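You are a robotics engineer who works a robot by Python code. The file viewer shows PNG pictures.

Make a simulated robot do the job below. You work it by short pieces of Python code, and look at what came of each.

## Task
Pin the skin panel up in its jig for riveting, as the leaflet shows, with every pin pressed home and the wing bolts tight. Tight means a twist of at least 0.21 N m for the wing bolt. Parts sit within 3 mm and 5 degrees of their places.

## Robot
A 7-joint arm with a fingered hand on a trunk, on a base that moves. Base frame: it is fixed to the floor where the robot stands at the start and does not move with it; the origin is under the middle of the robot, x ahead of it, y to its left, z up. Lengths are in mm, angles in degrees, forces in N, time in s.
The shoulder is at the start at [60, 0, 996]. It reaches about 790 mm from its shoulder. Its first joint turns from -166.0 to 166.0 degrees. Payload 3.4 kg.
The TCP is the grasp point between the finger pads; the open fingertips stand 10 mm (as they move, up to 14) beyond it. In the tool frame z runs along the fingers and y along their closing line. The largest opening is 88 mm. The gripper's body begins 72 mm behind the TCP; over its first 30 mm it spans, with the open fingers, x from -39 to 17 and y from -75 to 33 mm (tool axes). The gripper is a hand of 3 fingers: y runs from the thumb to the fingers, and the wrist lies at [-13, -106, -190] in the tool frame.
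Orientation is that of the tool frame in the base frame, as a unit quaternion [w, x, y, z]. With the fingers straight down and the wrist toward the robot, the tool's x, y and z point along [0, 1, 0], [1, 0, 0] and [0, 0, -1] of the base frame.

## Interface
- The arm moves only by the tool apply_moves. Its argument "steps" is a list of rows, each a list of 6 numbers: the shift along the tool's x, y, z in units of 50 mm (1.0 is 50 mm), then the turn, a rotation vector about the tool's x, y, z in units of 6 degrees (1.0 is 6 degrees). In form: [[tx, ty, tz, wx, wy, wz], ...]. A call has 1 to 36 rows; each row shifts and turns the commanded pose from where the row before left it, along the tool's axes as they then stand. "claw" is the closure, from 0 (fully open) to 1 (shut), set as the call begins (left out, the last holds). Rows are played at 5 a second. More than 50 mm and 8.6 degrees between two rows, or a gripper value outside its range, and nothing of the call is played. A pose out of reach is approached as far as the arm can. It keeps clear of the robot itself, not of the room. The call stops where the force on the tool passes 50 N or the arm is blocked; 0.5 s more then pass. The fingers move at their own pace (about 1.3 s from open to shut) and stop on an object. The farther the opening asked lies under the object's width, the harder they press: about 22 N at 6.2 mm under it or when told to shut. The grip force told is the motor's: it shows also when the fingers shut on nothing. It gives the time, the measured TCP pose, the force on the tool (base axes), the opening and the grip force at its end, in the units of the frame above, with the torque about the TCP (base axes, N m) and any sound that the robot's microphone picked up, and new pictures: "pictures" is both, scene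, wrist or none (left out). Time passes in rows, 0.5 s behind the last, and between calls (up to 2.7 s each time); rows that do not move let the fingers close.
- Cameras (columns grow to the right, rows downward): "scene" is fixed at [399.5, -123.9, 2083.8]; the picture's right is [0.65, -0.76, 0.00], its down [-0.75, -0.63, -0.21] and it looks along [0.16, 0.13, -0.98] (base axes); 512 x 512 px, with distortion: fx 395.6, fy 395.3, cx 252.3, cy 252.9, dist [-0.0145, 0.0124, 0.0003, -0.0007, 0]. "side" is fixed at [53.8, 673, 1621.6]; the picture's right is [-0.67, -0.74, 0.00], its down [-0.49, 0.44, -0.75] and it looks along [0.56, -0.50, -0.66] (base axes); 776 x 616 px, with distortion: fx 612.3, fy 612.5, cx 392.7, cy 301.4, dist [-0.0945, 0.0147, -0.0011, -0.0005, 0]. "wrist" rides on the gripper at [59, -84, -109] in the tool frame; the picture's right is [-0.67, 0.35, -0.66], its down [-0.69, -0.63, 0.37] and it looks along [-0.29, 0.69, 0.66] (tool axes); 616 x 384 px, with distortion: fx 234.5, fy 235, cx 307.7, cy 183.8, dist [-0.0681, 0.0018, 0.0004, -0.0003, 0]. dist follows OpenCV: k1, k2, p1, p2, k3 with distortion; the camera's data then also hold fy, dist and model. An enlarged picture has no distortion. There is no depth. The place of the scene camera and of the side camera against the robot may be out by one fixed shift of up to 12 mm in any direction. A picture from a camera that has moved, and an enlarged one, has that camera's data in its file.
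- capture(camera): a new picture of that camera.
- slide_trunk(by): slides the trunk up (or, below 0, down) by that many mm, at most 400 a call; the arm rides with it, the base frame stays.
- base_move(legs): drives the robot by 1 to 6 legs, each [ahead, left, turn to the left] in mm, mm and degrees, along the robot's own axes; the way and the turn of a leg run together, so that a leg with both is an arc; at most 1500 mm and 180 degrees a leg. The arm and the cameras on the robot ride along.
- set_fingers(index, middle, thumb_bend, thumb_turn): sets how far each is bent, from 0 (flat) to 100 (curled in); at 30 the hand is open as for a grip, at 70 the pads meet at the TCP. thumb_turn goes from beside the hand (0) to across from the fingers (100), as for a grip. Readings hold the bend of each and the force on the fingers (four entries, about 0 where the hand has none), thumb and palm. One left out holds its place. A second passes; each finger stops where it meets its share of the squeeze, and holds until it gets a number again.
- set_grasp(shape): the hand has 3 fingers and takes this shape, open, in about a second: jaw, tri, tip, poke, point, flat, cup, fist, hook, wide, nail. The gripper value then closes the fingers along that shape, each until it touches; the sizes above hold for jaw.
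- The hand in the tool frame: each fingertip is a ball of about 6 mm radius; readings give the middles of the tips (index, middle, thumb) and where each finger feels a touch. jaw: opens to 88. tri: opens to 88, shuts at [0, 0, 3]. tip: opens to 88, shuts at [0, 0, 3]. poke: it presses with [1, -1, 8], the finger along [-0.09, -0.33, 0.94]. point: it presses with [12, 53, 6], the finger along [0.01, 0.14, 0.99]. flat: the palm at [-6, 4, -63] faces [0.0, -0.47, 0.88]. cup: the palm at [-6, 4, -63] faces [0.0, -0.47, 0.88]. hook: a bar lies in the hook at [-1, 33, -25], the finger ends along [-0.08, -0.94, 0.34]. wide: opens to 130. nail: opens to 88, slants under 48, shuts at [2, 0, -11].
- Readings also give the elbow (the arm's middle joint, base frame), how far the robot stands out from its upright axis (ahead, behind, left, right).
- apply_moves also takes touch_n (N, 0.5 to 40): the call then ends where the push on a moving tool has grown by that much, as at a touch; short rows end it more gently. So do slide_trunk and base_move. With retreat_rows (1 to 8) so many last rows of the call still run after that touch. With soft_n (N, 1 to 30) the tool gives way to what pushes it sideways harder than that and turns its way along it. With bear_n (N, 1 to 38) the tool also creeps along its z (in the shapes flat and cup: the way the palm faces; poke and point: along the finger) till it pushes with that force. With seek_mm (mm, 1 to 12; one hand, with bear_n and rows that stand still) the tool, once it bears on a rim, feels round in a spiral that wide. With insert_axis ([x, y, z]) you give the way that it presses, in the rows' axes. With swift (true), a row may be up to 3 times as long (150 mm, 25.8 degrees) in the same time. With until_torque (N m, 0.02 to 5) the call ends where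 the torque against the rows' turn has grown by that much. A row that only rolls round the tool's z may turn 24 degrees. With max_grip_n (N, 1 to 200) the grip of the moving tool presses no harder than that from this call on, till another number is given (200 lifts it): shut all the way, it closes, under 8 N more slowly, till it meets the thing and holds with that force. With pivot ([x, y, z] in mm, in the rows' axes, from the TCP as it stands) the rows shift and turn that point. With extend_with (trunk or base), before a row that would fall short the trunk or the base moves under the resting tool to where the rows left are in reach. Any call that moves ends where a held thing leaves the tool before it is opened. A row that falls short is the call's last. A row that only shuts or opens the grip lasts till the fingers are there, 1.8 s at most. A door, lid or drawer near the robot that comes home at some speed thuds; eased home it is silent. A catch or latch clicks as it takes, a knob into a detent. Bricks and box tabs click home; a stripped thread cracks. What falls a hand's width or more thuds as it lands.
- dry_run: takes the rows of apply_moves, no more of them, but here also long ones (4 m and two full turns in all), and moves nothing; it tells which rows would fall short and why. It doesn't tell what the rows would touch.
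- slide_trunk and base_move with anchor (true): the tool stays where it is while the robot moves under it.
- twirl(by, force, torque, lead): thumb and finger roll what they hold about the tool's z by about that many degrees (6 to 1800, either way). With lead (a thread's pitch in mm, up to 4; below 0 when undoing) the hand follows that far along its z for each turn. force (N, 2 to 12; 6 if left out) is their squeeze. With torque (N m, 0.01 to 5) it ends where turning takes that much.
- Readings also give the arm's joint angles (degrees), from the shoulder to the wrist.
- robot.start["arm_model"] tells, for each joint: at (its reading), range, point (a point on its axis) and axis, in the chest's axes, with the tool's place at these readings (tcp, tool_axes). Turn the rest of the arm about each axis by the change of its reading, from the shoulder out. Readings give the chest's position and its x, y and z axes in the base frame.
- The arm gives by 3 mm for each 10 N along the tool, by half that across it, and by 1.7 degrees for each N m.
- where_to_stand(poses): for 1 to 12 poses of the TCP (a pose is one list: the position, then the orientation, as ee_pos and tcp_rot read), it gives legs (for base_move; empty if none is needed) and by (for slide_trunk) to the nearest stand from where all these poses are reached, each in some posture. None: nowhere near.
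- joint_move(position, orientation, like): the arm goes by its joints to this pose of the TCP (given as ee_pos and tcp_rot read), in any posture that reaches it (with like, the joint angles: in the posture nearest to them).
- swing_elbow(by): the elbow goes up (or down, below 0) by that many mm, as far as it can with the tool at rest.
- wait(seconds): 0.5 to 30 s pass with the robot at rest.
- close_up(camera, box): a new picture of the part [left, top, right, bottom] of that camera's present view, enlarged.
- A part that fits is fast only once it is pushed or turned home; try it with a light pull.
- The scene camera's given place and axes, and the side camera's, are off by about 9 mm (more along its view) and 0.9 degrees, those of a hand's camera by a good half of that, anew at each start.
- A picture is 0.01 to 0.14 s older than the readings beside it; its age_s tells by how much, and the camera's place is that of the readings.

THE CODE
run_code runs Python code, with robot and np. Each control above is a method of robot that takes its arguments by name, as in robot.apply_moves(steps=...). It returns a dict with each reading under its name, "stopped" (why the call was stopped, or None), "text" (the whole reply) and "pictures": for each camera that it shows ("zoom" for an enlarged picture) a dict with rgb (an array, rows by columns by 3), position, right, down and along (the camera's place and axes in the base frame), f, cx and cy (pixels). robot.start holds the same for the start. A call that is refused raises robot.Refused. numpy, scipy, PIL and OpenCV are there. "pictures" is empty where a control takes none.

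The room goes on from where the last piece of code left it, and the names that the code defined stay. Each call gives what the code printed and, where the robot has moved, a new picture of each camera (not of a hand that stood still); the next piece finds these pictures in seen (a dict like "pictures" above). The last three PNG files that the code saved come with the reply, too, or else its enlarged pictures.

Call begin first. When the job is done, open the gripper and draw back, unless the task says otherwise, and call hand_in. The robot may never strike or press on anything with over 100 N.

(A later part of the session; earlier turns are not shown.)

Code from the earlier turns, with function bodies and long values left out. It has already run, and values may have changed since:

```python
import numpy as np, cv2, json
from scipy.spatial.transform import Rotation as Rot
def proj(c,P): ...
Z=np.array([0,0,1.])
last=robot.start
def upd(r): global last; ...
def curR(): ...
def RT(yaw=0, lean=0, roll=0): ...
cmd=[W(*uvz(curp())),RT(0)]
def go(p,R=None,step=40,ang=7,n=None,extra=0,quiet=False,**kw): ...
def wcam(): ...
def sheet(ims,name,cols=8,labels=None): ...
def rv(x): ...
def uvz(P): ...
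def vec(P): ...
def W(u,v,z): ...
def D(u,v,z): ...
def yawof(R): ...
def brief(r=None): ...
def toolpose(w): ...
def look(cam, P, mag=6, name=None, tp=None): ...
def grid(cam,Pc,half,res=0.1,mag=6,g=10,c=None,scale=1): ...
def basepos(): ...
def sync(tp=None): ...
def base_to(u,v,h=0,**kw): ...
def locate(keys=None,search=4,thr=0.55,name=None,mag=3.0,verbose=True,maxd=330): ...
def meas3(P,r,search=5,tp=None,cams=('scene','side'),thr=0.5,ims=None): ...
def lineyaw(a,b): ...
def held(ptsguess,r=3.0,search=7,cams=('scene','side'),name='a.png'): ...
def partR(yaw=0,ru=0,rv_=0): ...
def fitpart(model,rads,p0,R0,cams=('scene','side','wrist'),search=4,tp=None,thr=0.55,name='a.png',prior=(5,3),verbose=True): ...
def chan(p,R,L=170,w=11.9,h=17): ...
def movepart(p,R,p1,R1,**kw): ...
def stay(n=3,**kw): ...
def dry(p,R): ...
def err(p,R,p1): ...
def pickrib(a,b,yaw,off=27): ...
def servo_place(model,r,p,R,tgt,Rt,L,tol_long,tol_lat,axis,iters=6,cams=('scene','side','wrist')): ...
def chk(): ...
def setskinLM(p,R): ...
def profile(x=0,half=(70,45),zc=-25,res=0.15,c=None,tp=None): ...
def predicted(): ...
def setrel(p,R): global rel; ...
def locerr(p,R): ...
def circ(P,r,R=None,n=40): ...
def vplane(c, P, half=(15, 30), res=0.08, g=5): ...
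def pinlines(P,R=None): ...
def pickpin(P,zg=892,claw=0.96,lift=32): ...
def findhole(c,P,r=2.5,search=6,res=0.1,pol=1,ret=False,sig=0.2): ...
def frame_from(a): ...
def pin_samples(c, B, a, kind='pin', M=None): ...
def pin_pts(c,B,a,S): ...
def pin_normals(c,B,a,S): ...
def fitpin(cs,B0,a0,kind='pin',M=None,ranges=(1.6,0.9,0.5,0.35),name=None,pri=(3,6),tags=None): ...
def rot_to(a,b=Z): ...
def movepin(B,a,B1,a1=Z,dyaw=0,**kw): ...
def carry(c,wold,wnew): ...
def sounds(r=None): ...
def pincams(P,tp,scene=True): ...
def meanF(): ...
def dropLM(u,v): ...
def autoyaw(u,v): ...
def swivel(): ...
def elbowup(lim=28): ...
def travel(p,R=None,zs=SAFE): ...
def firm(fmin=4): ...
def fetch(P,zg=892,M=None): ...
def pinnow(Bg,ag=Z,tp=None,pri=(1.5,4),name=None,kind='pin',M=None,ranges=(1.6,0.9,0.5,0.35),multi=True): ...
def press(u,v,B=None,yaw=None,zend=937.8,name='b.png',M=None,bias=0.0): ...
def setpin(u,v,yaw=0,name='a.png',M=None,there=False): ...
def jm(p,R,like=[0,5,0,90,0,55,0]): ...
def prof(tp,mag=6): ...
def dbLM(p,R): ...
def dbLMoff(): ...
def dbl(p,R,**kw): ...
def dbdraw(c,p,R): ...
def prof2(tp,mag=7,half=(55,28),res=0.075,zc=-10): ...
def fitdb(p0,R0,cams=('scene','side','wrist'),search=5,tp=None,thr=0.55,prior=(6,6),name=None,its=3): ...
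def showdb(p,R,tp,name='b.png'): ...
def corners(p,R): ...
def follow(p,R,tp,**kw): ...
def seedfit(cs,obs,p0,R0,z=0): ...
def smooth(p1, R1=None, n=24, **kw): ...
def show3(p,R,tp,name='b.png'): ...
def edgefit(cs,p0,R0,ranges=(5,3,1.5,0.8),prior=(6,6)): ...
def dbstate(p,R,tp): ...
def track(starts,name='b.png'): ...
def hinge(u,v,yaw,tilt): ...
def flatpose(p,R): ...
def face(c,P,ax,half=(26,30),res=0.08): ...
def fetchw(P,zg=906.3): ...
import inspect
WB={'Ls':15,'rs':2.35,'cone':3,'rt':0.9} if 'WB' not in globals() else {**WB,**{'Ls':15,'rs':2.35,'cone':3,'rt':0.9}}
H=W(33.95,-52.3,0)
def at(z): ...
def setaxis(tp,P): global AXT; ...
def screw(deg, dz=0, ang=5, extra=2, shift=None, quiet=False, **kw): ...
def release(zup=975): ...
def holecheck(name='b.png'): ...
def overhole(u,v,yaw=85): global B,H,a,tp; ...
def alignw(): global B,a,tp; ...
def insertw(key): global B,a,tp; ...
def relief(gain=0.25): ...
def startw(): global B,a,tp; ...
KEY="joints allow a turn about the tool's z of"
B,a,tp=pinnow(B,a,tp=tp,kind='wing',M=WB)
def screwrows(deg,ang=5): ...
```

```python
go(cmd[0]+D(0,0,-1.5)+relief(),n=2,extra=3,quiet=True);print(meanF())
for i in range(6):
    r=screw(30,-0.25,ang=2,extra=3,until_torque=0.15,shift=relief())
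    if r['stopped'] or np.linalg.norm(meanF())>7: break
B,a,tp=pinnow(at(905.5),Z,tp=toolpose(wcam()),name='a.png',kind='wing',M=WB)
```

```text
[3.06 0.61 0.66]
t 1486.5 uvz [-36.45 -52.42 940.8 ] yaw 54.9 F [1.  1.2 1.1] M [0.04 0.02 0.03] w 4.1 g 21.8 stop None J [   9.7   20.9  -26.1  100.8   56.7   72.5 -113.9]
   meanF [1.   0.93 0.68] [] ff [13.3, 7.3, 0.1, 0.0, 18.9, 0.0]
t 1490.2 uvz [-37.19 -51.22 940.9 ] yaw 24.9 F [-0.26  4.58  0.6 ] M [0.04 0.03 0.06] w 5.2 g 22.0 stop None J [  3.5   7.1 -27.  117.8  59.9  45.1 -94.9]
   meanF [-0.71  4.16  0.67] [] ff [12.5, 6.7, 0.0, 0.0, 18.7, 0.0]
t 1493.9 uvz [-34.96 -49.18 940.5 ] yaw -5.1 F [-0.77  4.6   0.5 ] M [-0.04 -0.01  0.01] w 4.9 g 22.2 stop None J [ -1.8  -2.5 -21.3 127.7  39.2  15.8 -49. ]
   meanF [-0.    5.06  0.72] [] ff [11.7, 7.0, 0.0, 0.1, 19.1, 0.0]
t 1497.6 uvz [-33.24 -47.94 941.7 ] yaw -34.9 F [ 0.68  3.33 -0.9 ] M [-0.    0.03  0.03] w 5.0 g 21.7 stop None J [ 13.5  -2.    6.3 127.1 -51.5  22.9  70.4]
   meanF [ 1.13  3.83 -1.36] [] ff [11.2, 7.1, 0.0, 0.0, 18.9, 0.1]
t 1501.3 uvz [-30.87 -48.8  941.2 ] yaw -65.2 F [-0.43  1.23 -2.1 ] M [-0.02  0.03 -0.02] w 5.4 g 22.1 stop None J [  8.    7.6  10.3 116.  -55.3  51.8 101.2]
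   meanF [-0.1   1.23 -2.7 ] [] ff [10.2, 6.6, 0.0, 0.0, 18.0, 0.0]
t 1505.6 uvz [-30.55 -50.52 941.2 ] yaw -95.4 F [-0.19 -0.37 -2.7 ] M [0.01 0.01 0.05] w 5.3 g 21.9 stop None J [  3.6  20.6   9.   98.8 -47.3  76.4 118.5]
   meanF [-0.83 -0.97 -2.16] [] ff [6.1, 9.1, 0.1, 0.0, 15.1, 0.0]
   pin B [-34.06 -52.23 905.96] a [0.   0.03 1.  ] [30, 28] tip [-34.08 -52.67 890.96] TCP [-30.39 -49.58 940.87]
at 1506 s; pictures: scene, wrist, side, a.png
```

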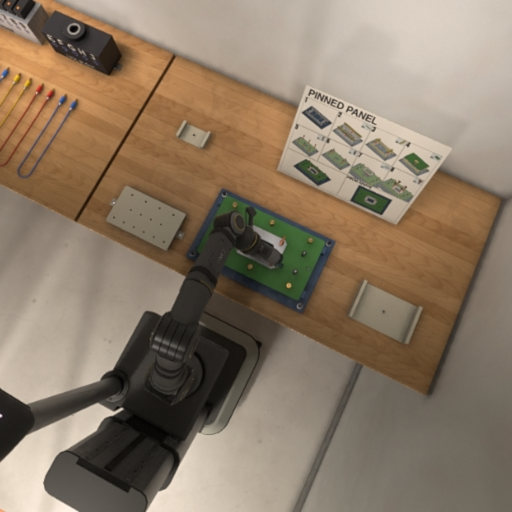

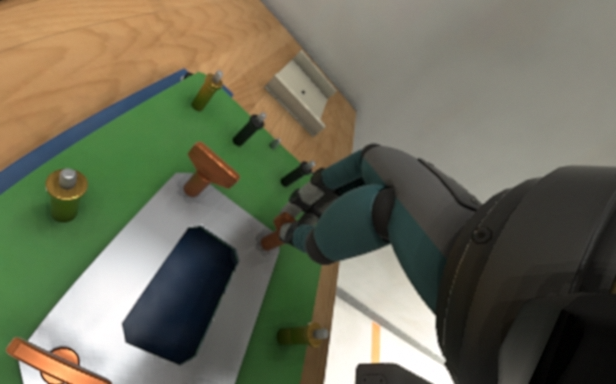

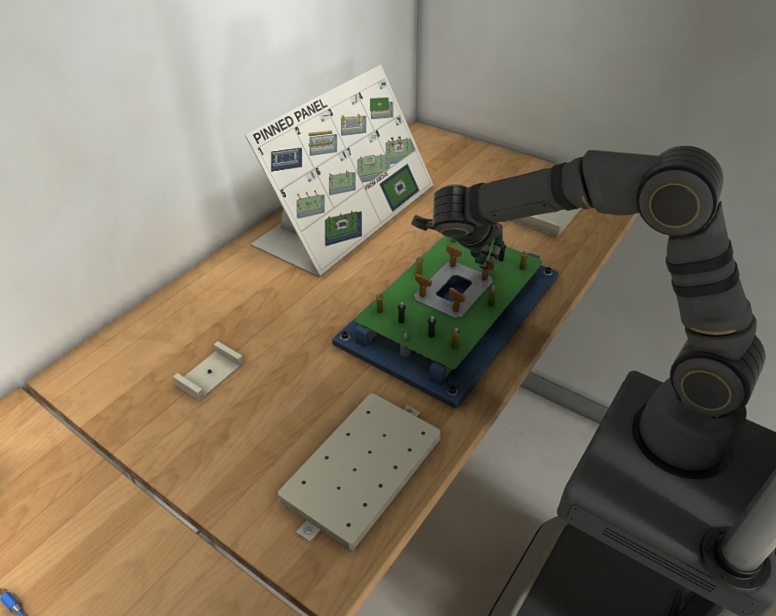

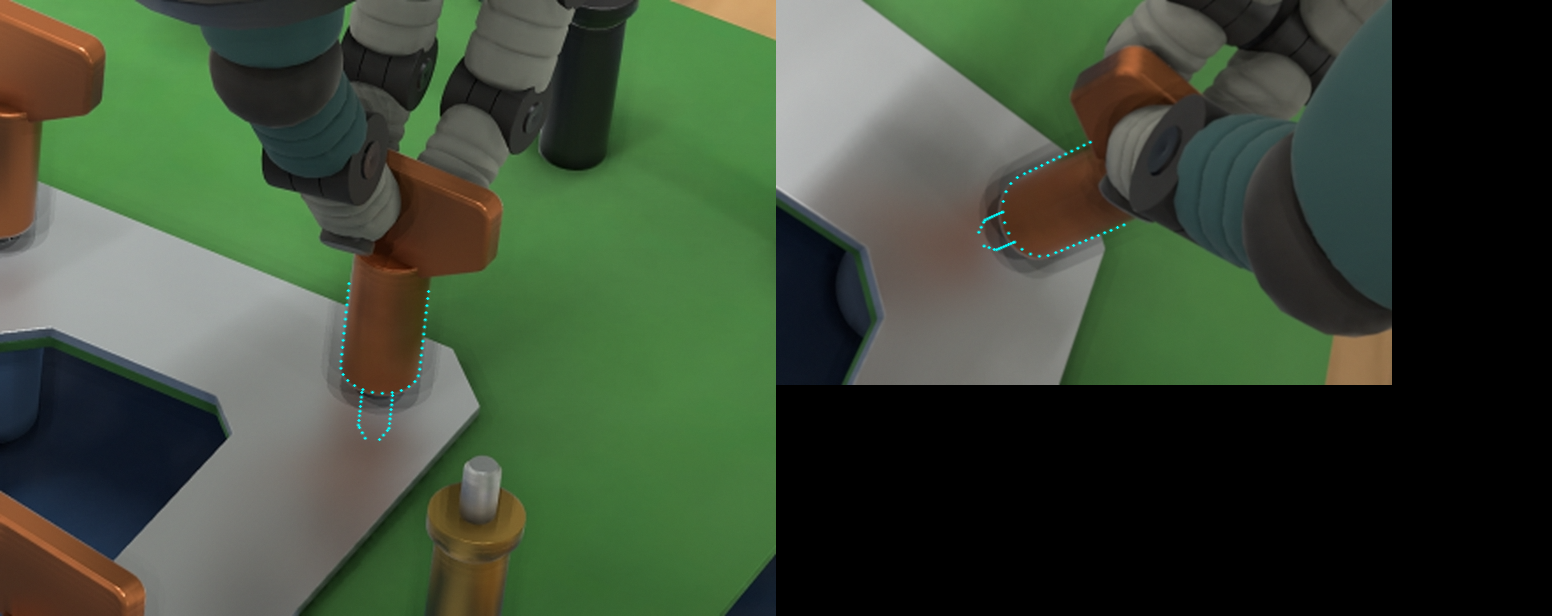

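```python
AXG=np.array([-3,0.3,0])
HOLES={'A':(34,-52.2),'B':(-34,51.9),'C':(34,51.8),'D':(-34,-52.2)}
ZB={k:905.6 for k in HOLES};WY={k:85 for k in HOLES};TURN={k:180 for k in HOLES}
def swing_to(p,yaw):
    y0=yawof(cmd[1]);p0=cmd[0].copy()
    n=2 if abs(yaw-y0)>120 else 1
    for i in range(1,n+1):
        r=go(p0+(p-p0)*i/n,RT(y0+(yaw-y0)*i/n),ang=7,step=20,quiet=True,extra=2 if i==n else 0)
        if r['stopped']: raise Exception(r['stopped'])
def regrip(k,yaw=None,off=35.5,ax=None,close=True):
    global H,AXT
    yaw=WY[k] if yaw is None else yaw
    ax=AXG if ax is None else ax
    if cmd[0][2]<965: release(972)
    H=W(*HOLES[k],0);R=RT(yaw)
    swing_to(at(972)-R@ax,yaw)
    if abs(swivel())>22: elbowup(22)
    sync(toolpose(wcam()))
    go(at(ZB[k]+52)-R@ax,R,step=6,extra=1,quiet=True)
    r=go(at(ZB[k]+off)-R@ax,R,step=3,touch_n=3,extra=1,quiet=True)
    if r['stopped']: brief();raise Exception('touch on the way down')
    AXT=ax.copy()
    if close:
        stay(2,claw=1-10/88,quiet=True);stay(6,claw=1.0,quiet=True)
        print('   grip',k,'F',meanF(),'M',vec(last['moment']),last['finger forces'],last['grip_width'],'swivel %.0f'%swivel())
def stroke(k,deg=180,part=45,ang=3,tq=0.12):
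    y0=yawof(cmd[1]);done=0;st=None
    while done<deg-0.1:
        d=min(part,deg-done)
        fz=meanF()[2]
        r=screw(d,-1.2*d/360+np.clip(0.25*(fz-0.5),-0.7,0.7),ang=ang,extra=3,until_torque=tq,shift=relief(),quiet=True)
        print('   yaw %.1f'%yawof(curR()),'F',meanF(),'M',vec(last['moment']),'ff',np.array(last['finger forces'])[[0,1,4]],sounds(),r['stopped'] or '')
        done+=d
        if r['stopped'] or np.linalg.norm(meanF())>9: st=r['stopped'] or 'force';break
    t=y0-yawof(cmd[1]);TURN[k]+=t
    WY[k]=(yawof(cmd[1])+90+180-5)%180-90+5
    return st
def height(k,name='a.png'):
    global H
    H=W(*HOLES[k],0);tp=toolpose(wcam())
    cs=pincams(at(ZB[k]+12),tp,False)
    Bm,am,inl,outs=fitpin(cs,at(ZB[k]),Z,kind='wing',M=WB,pri=(1.0,0.3),tags=('body',))
    Bs,_,inl2,_=fitpin(cs[:1],at(ZB[k]),Z,kind='wing',M=WB,pri=(0.3,0.1),tags=('body',))
    if name: sheet(outs,name,2)
    print('   height',k,uvz(Bm),inl,'side only',uvz(Bs),inl2,'turned',TURN[k])
    return Bm
ZB['D']=905.7
regrip('D',85)
st=stroke('D');ZB['D']-=0.6
Bm=height('D')
```

```text
grip D F [0.15 0.78 0.08] M [-0.01  0.02  0.  ] [13.5, 7.3, 0.0, 0.0, 19.9, 0.1] 0.4 swivel 3
   yaw 40.0 F [-0.73  2.76  0.03] M [ 0.04 -0.02  0.05] ff [13.3  8.6 20.4] [] 
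   yaw -4.9 F [ 1.83 -1.7  -0.18] M [-0.02 -0.06  0.05] ff [11.9 10.1 19.6] [] 
   yaw -50.1 F [ 3.01 -1.07  0.04] M [-0.07 -0.03  0.06] ff [12.4 10.3 19.5] [] 
   yaw -95.1 F [ 2.05 -2.96  0.32] M [-0.02 -0.01  0.07] ff [12.7 10.6 20.4] [] 
   height D [-34.3  -51.45 905.78] [27, 26] side only [-33.93 -52.29 905.16] [24] turned 360.0
at 1537 s; pictures: scene, wrist, side, a.png
```

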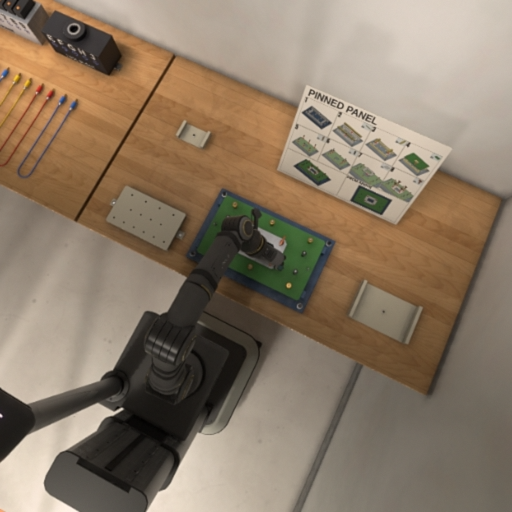

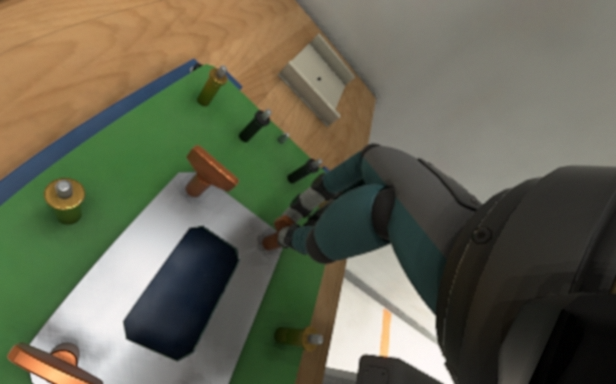

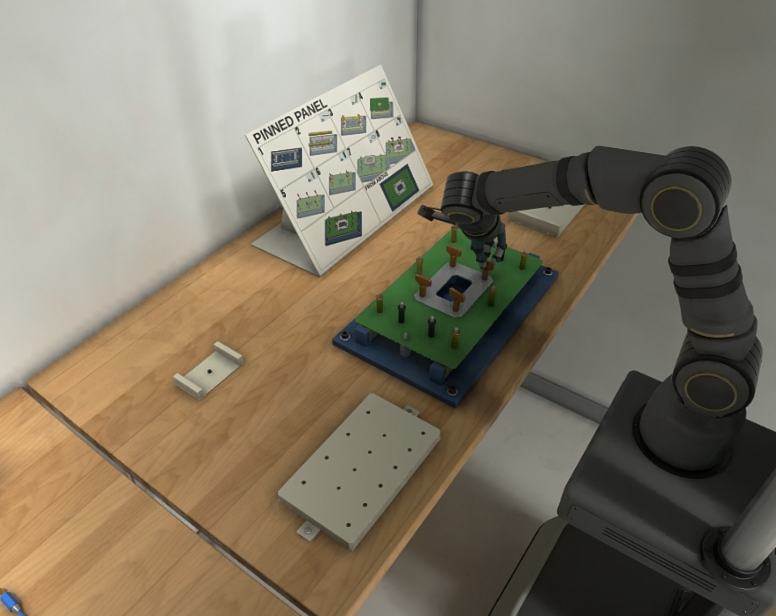

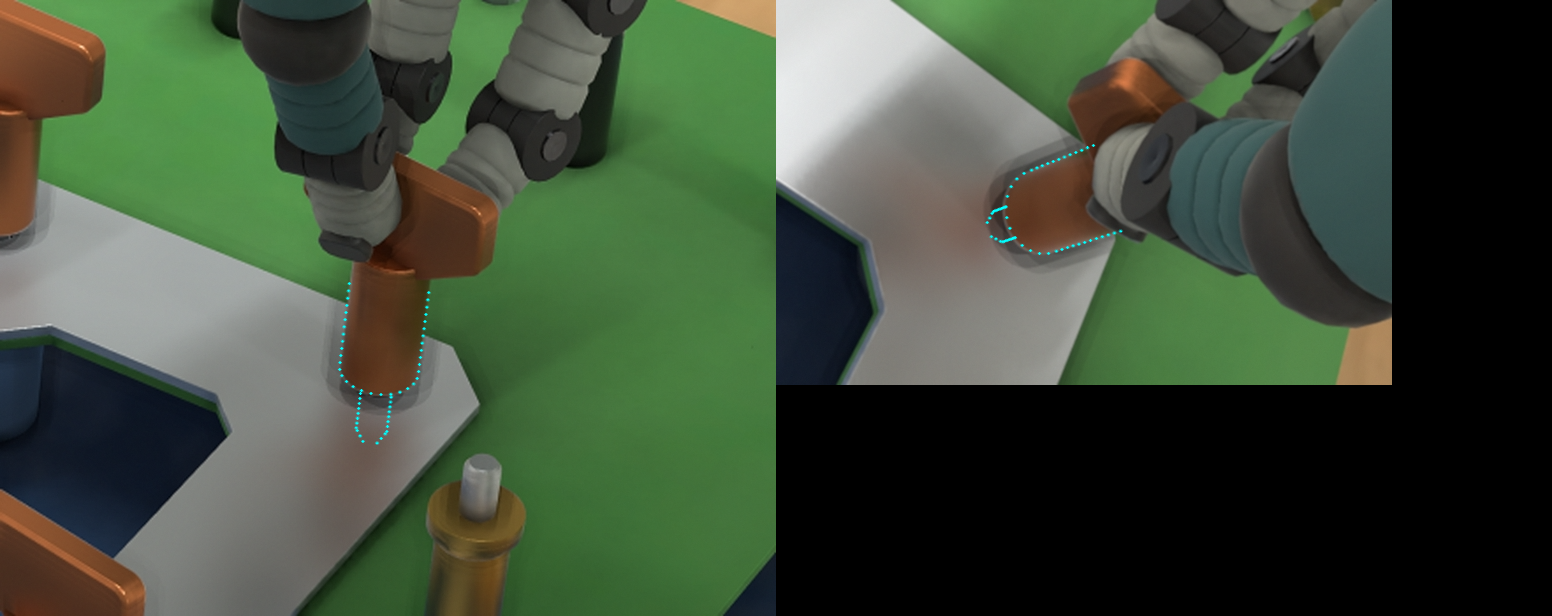

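```python
def height(k,name='a.png'):
    global H
    H=W(*HOLES[k],0)
    c=look('side',at(ZB[k]+12),12)
    Bs,_,inl,outs=fitpin([c],at(ZB[k]),Z,kind='wing',M=WB,pri=(1.5,0.1),tags=('body',))
    zs=np.arange(898,909,0.02);q=proj(c,Bs)[0];pp=proj(c,np.array([at(z) for z in zs]));d=np.linalg.norm(pp-q,axis=1)
    z=zs[d.argmin()]
    if name: sheet(outs,name,1)
    print('   height %s z %.2f'%(k,z),'side miss px %.1f'%d.min(),inl,'turned %.0f'%TURN[k])
    return z
import time
t0=time.time()
for k in 'ABCD': ZB[k]=height(k,None)
for i in range(3):
    regrip('D',85);st=stroke('D')
    ZB['D']=height('D')
    if st: break
print(time.time()-t0)
```

```text
height A z 905.12 side miss px 0.4 [30] turned 180
   height B z 905.40 side miss px 0.5 [31] turned 180
   height C z 905.48 side miss px 0.8 [34] turned 180
   height D z 905.26 side miss px 0.2 [24] turned 360
   grip D F [-0.01  1.3   0.36] M [0.02 0.01 0.01] [13.8, 7.2, 0.1, 0.0, 19.1, 0.0] 1.0 swivel 8
   yaw 39.8 F [0.88 2.52 0.06] M [ 0.02 -0.03  0.05] ff [13.1  9.1 20. ] [] 
   yaw -5.0 F [ 3.25 -0.31  0.29] M [-0.   -0.05  0.06] ff [14.7  8.5 19.4] [] 
   yaw -50.0 F [ 1.11 -2.17 -0.11] M [-0.01 -0.01  0.07] ff [13.9  7.9 19.4] [] 
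   yaw -95.0 F [-0.92 -1.96 -0.25] M [-0.03 -0.01  0.05] ff [13.9 10.2 20.6] [] 
   height D z 904.74 side miss px 0.1 [29] turned 540
   grip D F [-0.14  0.82 -0.01] M [0.02 0.01 0.01] [12.8, 7.0, 0.0, 0.1, 19.0, 0.1] 2.0 swivel 14
   yaw 40.1 F [-0.2  -1.58  0.04] M [0.02 0.03 0.05] ff [12.5  6.3 20.8] [] 
   yaw -5.2 F [-0.86 -0.7   0.19] M [-0.03  0.01  0.  ] ff [14.8  5.2 19.6] [] 
   yaw -50.0 F [-0.51  1.08 -0.41] M [-0.01  0.02  0.01] ff [13.   6.  20.3] [] 
   yaw -95.3 F [ 2.51 -1.53  0.23] M [-0.02 -0.06  0.07] ff [13.9  7.1 20.1] [] 
   height D z 904.18 side miss px 0.1 [28] turned 720
   grip D F [0.75 0.02 0.18] M [ 0.02 -0.    0.01] [11.5, 5.9, 0.0, 0.0, 17.5, 0.1] 5.4 swivel 23
   yaw 39.7 F [-2.31  1.08  0.4 ] M [ 0.01 -0.02  0.03] ff [12.1  5.1 18. ] [] 
   yaw -5.2 F [ 0.93  4.72 -0.25] M [ 0.02 -0.03  0.03] ff [12.3  5.9 17. ] [] 
   yaw -49.9 F [2.64 1.48 0.05] M [ 0.03 -0.01  0.05] ff [12.1  5.8 16.8] [] 
   yaw -95.2 F [ 2.31 -0.97  0.66] M [-0.02  0.04  0.03] ff [12.6  6.3 17.1] [] 
   height D z 903.60 side miss px 0.4 [29] turned 900
110.55700635910034
at 1629 s; pictures: scene, wrist, side, a.png
```

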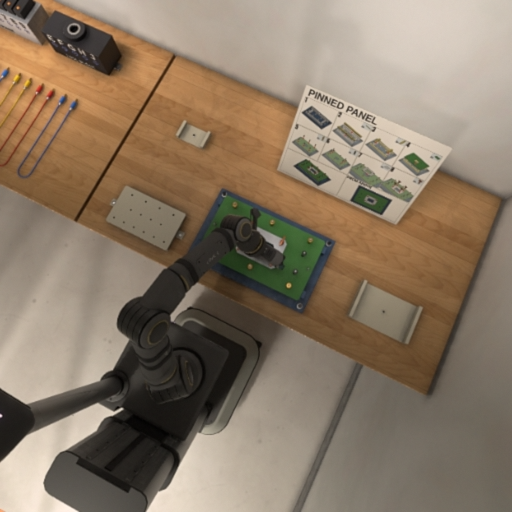

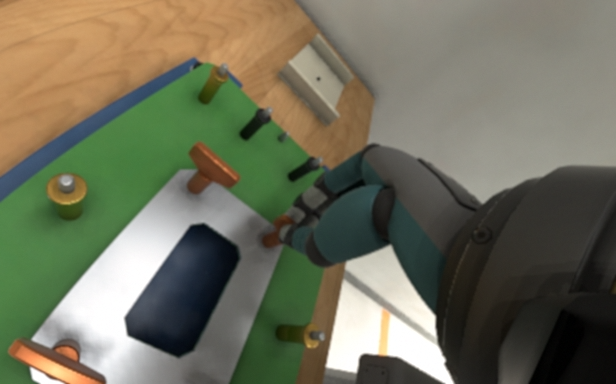

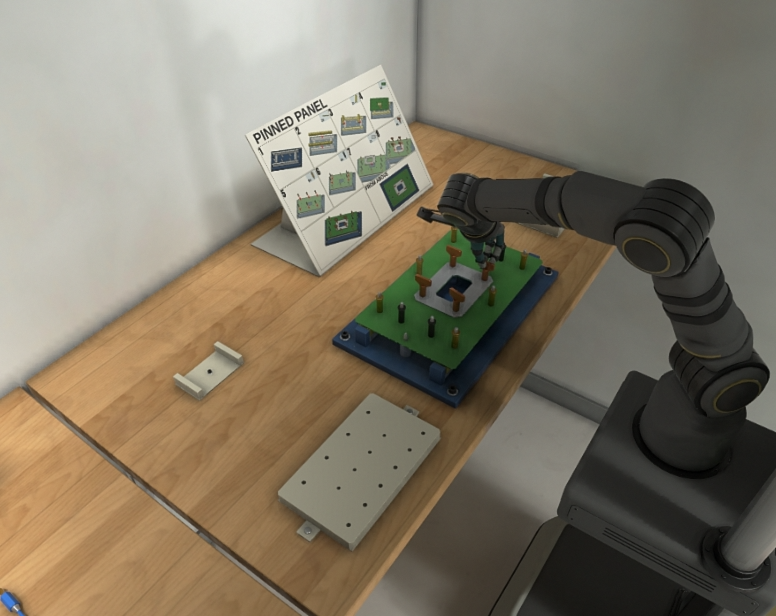

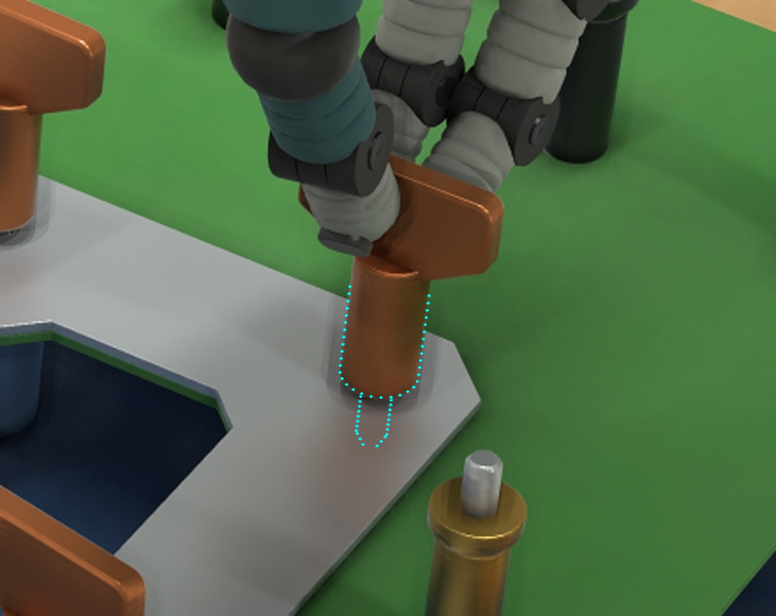

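```python
_src=inspect.getsource(regrip).replace('abs(swivel())>22: elbowup(22)','abs(swivel())>10: elbowup(10)');exec(_src)
for i in range(4):
    regrip('D',85);st=stroke('D',ang=2.5 if i>0 else 3)
    ZB['D']=height('D')
    if st: break
print(last['fingertips'],last.get('touch'))
```

```text
swivel -67 -> -24 [-122.4, -34.0, -135.5, 79.9, 12.8, 82.7, -104.2]
   grip D F [-0.87 -0.87  0.05] M [ 0.02 -0.01  0.03] [13.0, 7.2, 0.0, 0.0, 21.9, 0.0] 0.9 swivel -34
   yaw 40.1 F [ 0.53  2.35 -0.21] M [0.   0.01 0.02] ff [13.3  8.5 19.9] [] 
   yaw -4.9 F [-1.9  -0.11 -0.16] M [-0.02  0.01  0.02] ff [10.9  9.4 21.8] [] 
   yaw -49.9 F [ 3.79 -0.54  0.08] M [ 0.01 -0.01  0.05] ff [12.6  9.  19.2] [] 
   yaw -94.7 F [ 0.31 -2.08  0.29] M [-0.01 -0.03  0.06] ff [11.6  9.2 18.9] [] 
   height D z 903.12 side miss px 0.1 [31] turned 1080
   swivel -80 -> -25 [-122.8, -34.4, -135.8, 79.3, 13.3, 83.1, -104.8]
   grip D F [0.13 2.16 0.07] M [ 0.06 -0.    0.01] [14.5, 8.3, 0.1, 0.0, 20.1, 0.0] 0.0 swivel -33
   yaw 40.1 F [-0.86  2.89  0.34] M [ 0.03 -0.06  0.04] ff [13.6  8.  20.2] [] 
   yaw -4.8 F [ 4.46 -0.2  -0.07] M [ 0.   -0.03  0.05] ff [13.2 10.3 19.1] [] 
   yaw -50.2 F [ 2.89  1.41 -0.08] M [-0.05 -0.05  0.02] ff [13.6  8.2 20.8] [] 
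   yaw -95.3 F [-0.85 -4.48  0.08] M [-0.07  0.02  0.01] ff [14.3  9.3 19. ] [] 
   height D z 902.54 side miss px 0.1 [29] turned 1260
   swivel -34 -> -22 [-125.2, -32.6, -140.2, 80.1, 15.7, 83.3, -106.3]
   grip D F [-0.05  0.21  0.2 ] M [ 0.04  0.03 -0.01] [13.2, 7.8, 0.1, 0.1, 20.8, 0.0] 0.0 swivel -35
   yaw 39.8 F [ 2.58  3.24 -0.28] M [ 0.07 -0.02  0.05] ff [14.3  9.6 20.1] [] 
   yaw -4.8 F [ 2.69 -0.27  0.19] M [-0.01 -0.02  0.02] ff [12.3  9.8 19.4] [] 
   yaw -49.9 F [ 2.31  1.07 -0.11] M [ 0.   -0.03  0.05] ff [12.6  8.  19.6] [] 
   yaw -94.7 F [ 0.25 -1.96  0.04] M [-0.03  0.01  0.08] ff [13.1  9.  20. ] [] 
   height D z 902.06 side miss px 0.5 [32] turned 1440
   swivel -78 -> -26 [-121.9, -34.5, -135.1, 79.9, 12.6, 83.1, -104.6]
   grip D F [-0.03  0.87  0.17] M [0.05 0.01 0.05] [14.1, 7.0, 0.0, 0.1, 20.3, 0.0] 0.0 swivel -34
   yaw 39.8 F [-0.29  3.08 -0.28] M [ 0.03 -0.03  0.11] ff [14.2  9.7 21.9] [] 
   yaw -4.9 F [ 0.16 -0.9   0.06] M [ 0.04 -0.03  0.1 ] ff [ 9.9 12.1 22.6] [] 
   yaw -33.2 F [ 0.86 -2.46 -0.2 ] M [-0.02  0.    0.13] ff [15.5 12.5 26. ] [] stopped in row 13: the torque grew by the amount asked; the commanded pose is now the measured one
   height D z 901.70 side miss px 0.1 [34] turned 1558
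[[2.5, 3.9, 3.3], [-7.0, 9.4, 3.2], [-0.6, -7.4, 1.9]] [[1.9, 1.4, 2.7], [-8.1, 5.9, 3.4], [1.3, -3.6, 2.5]]
at 1766 s; pictures: scene, wrist, side, a.png
```

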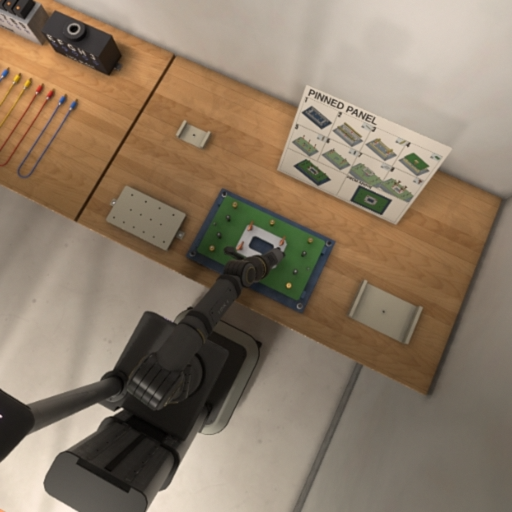

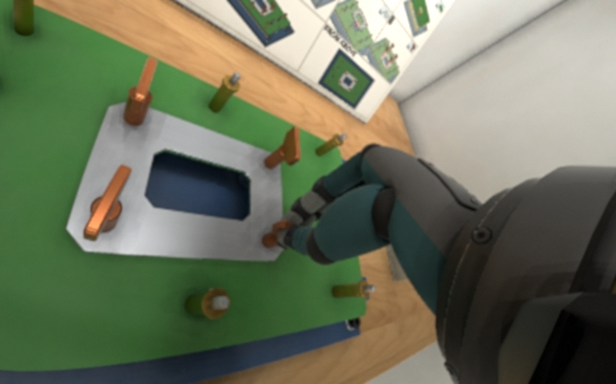

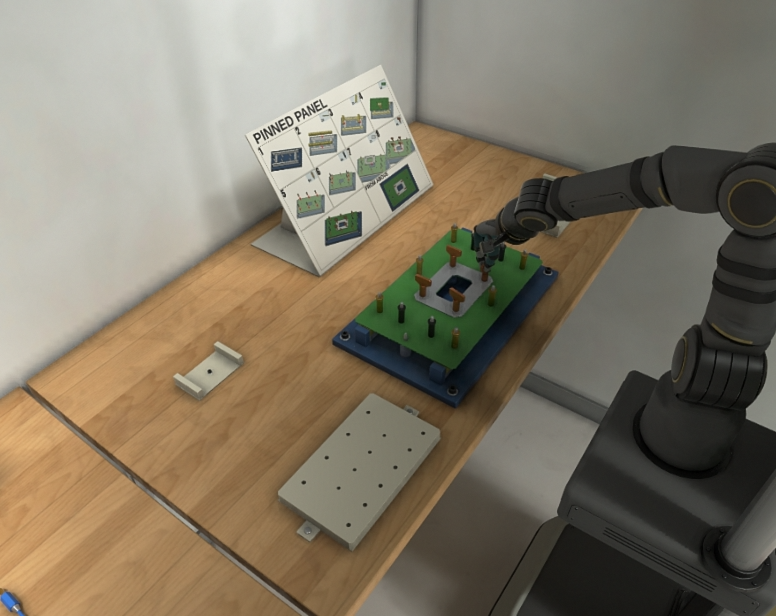

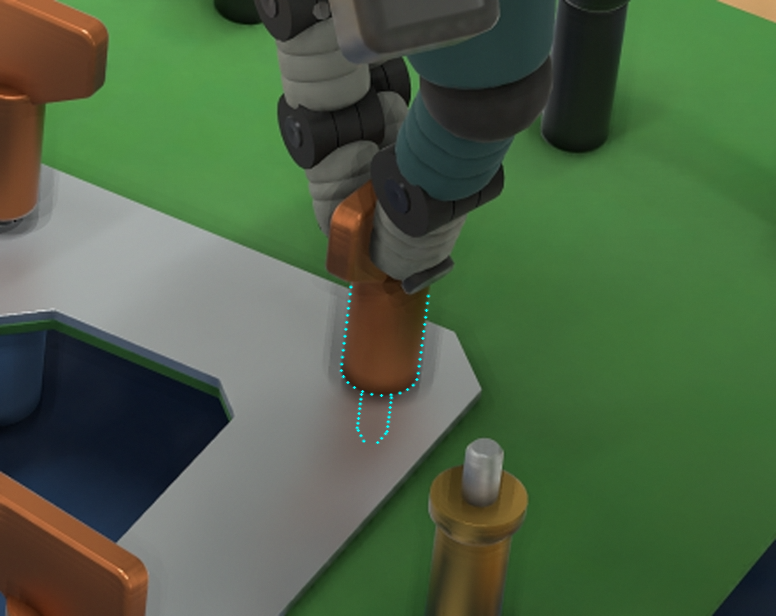

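```python
def torque(n=4):
    ms=[];fs=[]
    for i in range(n):
        r=upd(robot.wait(seconds=0.5));m=np.array(r['moment']);f=np.array(r['mean force'])
        ms.append(m);fs.append(f)
    m=np.mean(ms,0);f=np.mean(fs,0)
    lever=(curR()@AXT)/1000     # TCP -> bolt axis
    mz=(m-np.cross(lever,f))[2]
    return mz,np.array(ms)[:,2],vec(f)
def status():
    mz,raw,f=torque()
    print('   yaw %.1f cmd %.1f Mz %.3f'%(yawof(curR()),yawof(cmd[1]),mz),raw,'F',f,'ff',np.array(last['finger forces'])[[0,1,4]],'tips',[t[:2] for t in last['fingertips']],sounds())
    return mz
status()
for i in range(4):
    screw(5,0,ang=1,extra=1,shift=relief(),quiet=True)
    mz=status()
    if mz>0.26: break
tp=toolpose(wcam())
sheet([look('side',at(930),12)['rgb'],look('wrist',at(930),4.5,tp=tp)['rgb']],'a.png',2)
```

```text
yaw -33.2 cmd -33.2 Mz 0.156 [0.15 0.16 0.16 0.18] F [ 1.24 -2.08 -0.11] ff [10.9 14.3 25.2] tips [[3.7, 3.7], [-7.0, 9.4], [-0.6, -7.4]] []
   yaw -37.9 cmd -38.2 Mz 0.221 [0.23 0.21 0.19 0.23] F [-3.05 -0.84  0.2 ] ff [ 7.2 15.5 25.5] tips [[6.6, 3.2], [-6.8, 9.6], [0.4, -7.2]] []
   yaw -43.0 cmd -43.2 Mz 0.248 [0.3  0.14 0.29 0.27] F [-0.53 -1.96 -0.07] ff [10.7 17.2 25.8] tips [[8.0, 3.0], [-12.5, 8.9], [0.9, -7.6]] []
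   yaw -48.2 cmd -48.2 Mz 0.176 [0.18 0.16 0.17 0.18] F [-1.07  0.37  0.33] ff [12.  12.  25.2] tips [[6.9, 2.2], [-7.8, 8.4], [0.9, -7.6]] []
   yaw -52.9 cmd -53.2 Mz 0.260 [0.26 0.28 0.25 0.27] F [ 1.09 -1.04  0.89] ff [11.7 16.  26.5] tips [[6.9, 2.2], [-8.4, 10.0], [-0.7, -6.7]] []
at 1783 s; pictures: scene, wrist, side, a.png
```

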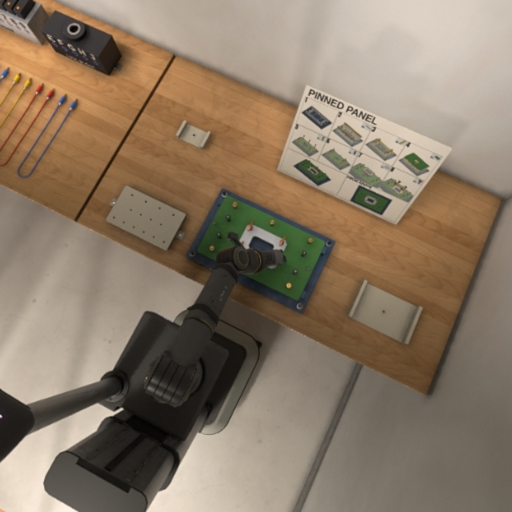

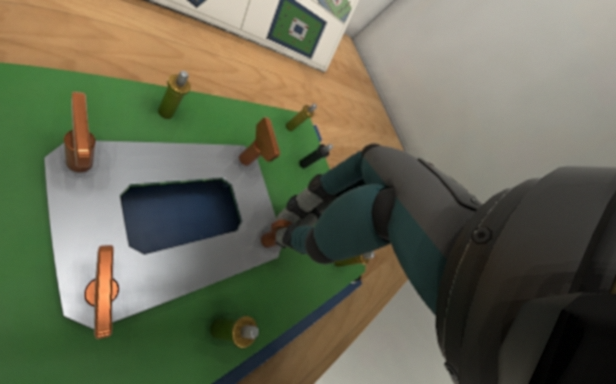

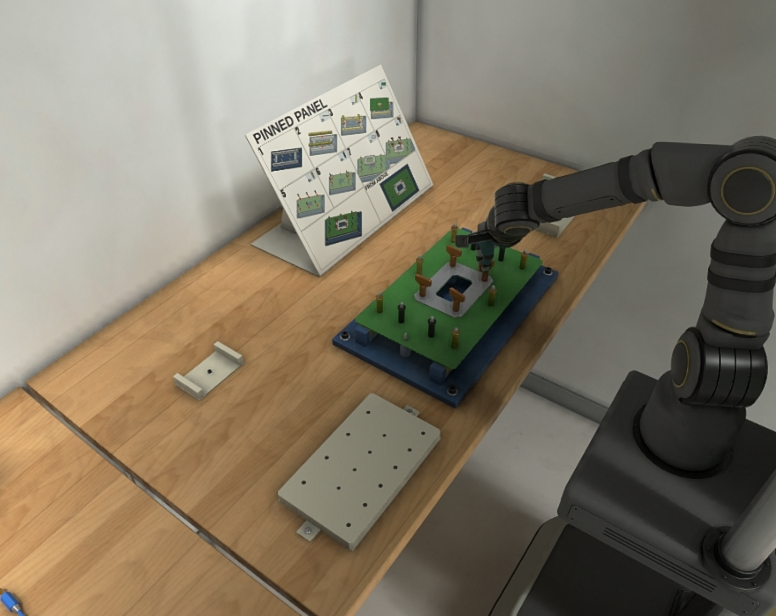

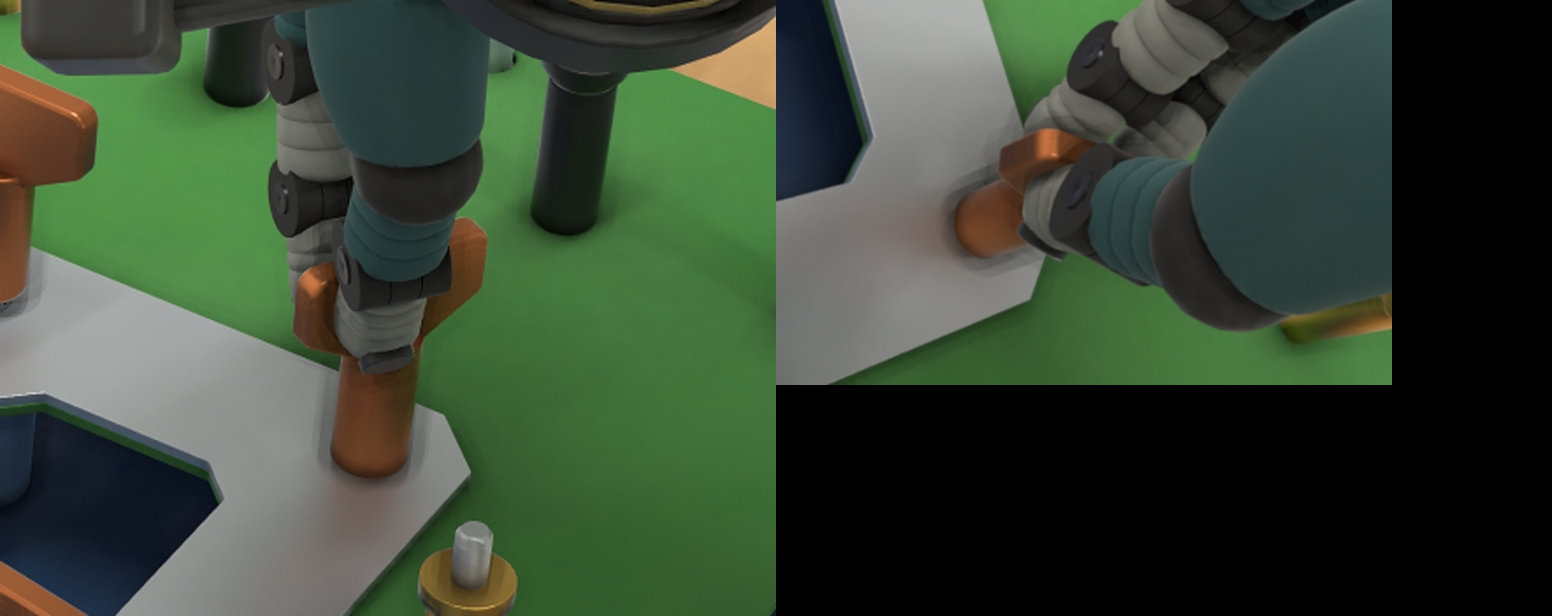

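```python
for i in range(5):
    screw(4,0,ang=1,extra=1,shift=relief(),quiet=True)
    mz=status()
    if mz>0.31: break
tp=toolpose(wcam())
sheet([look('side',at(930),12)['rgb'],look('wrist',at(930),4.5,tp=tp)['rgb']],'a.png',2)
```

```text
yaw -56.7 cmd -57.2 Mz 0.304 [0.3  0.33 0.3  0.29] F [2.37 1.68 0.49] ff [10.7 17.8 26.9] tips [[3.1, 3.8], [-10.1, 10.0], [-1.0, -7.8]] []
   yaw -60.9 cmd -61.2 Mz 0.252 [0.23 0.25 0.25 0.29] F [-0.45 -1.69  0.29] ff [11.4 15.7 26.4] tips [[3.1, 3.8], [-9.2, 9.7], [-0.8, -7.1]] []
   yaw -64.6 cmd -65.2 Mz 0.325 [0.32 0.33 0.33 0.34] F [ 1.15 -1.26  0.71] ff [10.6 17.9 26.8] tips [[3.1, 3.8], [-9.2, 9.7], [-0.8, -7.1]] []
at 1793 s; pictures: scene, wrist, side, a.png
```

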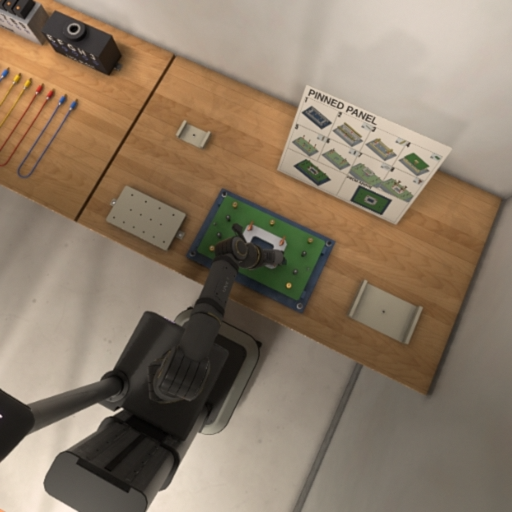

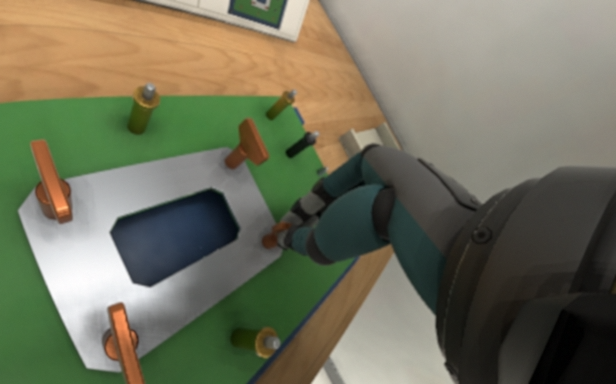

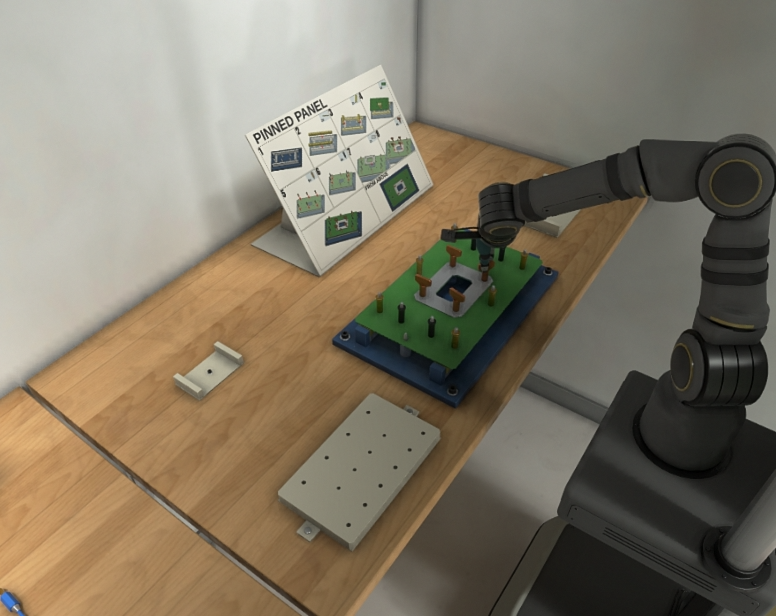

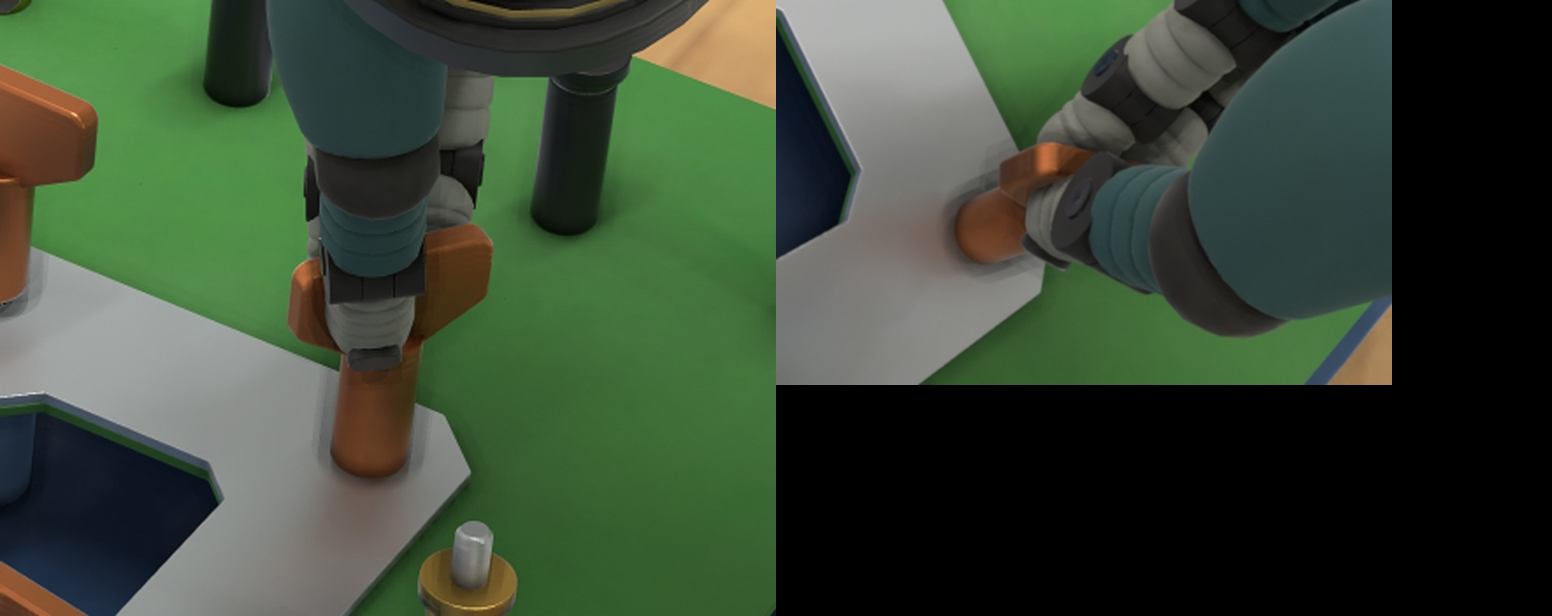

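```python
stay(4,claw=1-22/88,quiet=True)
status()
release(975)
go(np.array([cmd[0][0],cmd[0][1],1010]),RT(-30),step=10,quiet=True)
print(swivel(),last['joint angles'])
c=look('side',at(925),12);sheet([c['rgb']],'a.png',1)
```

```text
yaw -65.0 cmd -65.2 Mz 0.003 [ 0.01  0.01 -0.01  0.  ] F [-0.13  0.13  0.19] ff [0.1 0.  0. ] tips [[4.7, 17.6], [-9.3, 16.9], [0.7, -17.4]] []
6.141485700908418 [-114.2, 7.9, -128.1, 114.0, -7.6, 35.6, 22.5]
at 1803 s; pictures: scene, wrist, side, a.png
```

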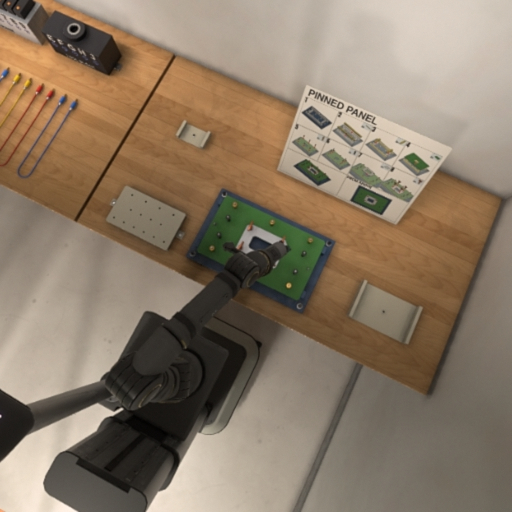

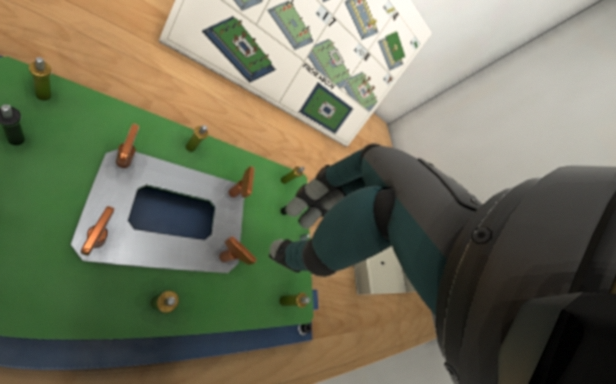

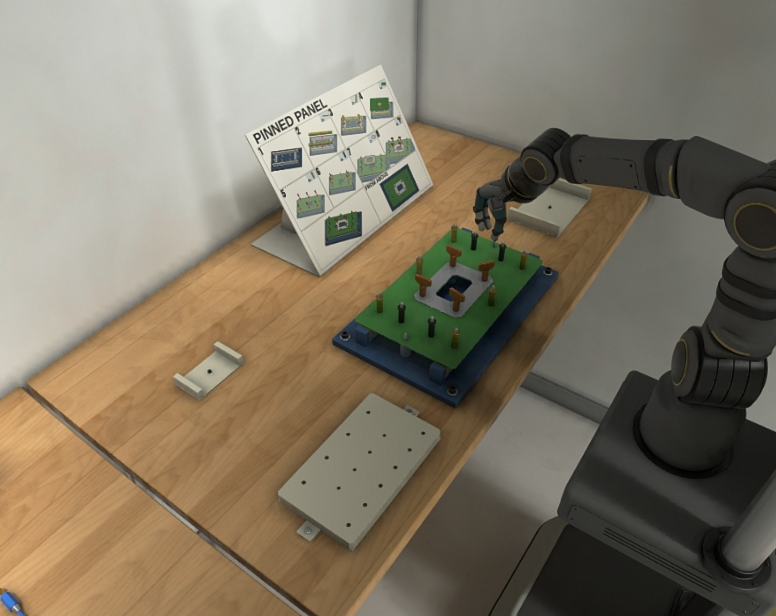

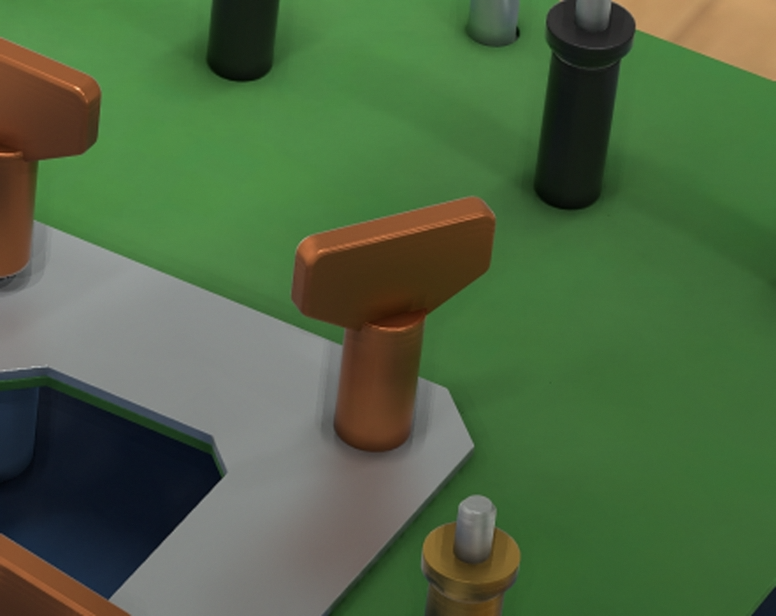

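```python
go(W(0,0,1110),RT(0),step=25,quiet=True)
jm(W(0,20,1110),RT(0))
base_to(-525,52)
print(basepos(),swivel());brief()
```

```text
t 1807.2 uvz [  -0.73   19.21 1108.4 ] yaw -0.1 F [ 0.35 -0.7  -0.2 ] M [0.01 0.04 0.02] w 20.4 g 0.1 stop None J [-13.1  -1.6 -19.6  92.2   4.7  52.7  -8.4]
base [-527.6   52.    -0.1] None
(np.float64(-527.5795551053322), np.float64(51.99811130117321), np.float64(-0.11288786606833057)) -0.6754368720153654
t 1808.4 uvz [ -24.83   21.99 1108.7 ] yaw -0.1 F [-1.1   0.57  0.4 ] M [-0.01 -0.02  0.01] w 20.4 g 0.1 stop None J [-13.1  -1.6 -19.7  92.2   4.8  52.7  -8.4]
at 1808 s; pictures: scene, wrist, side
```

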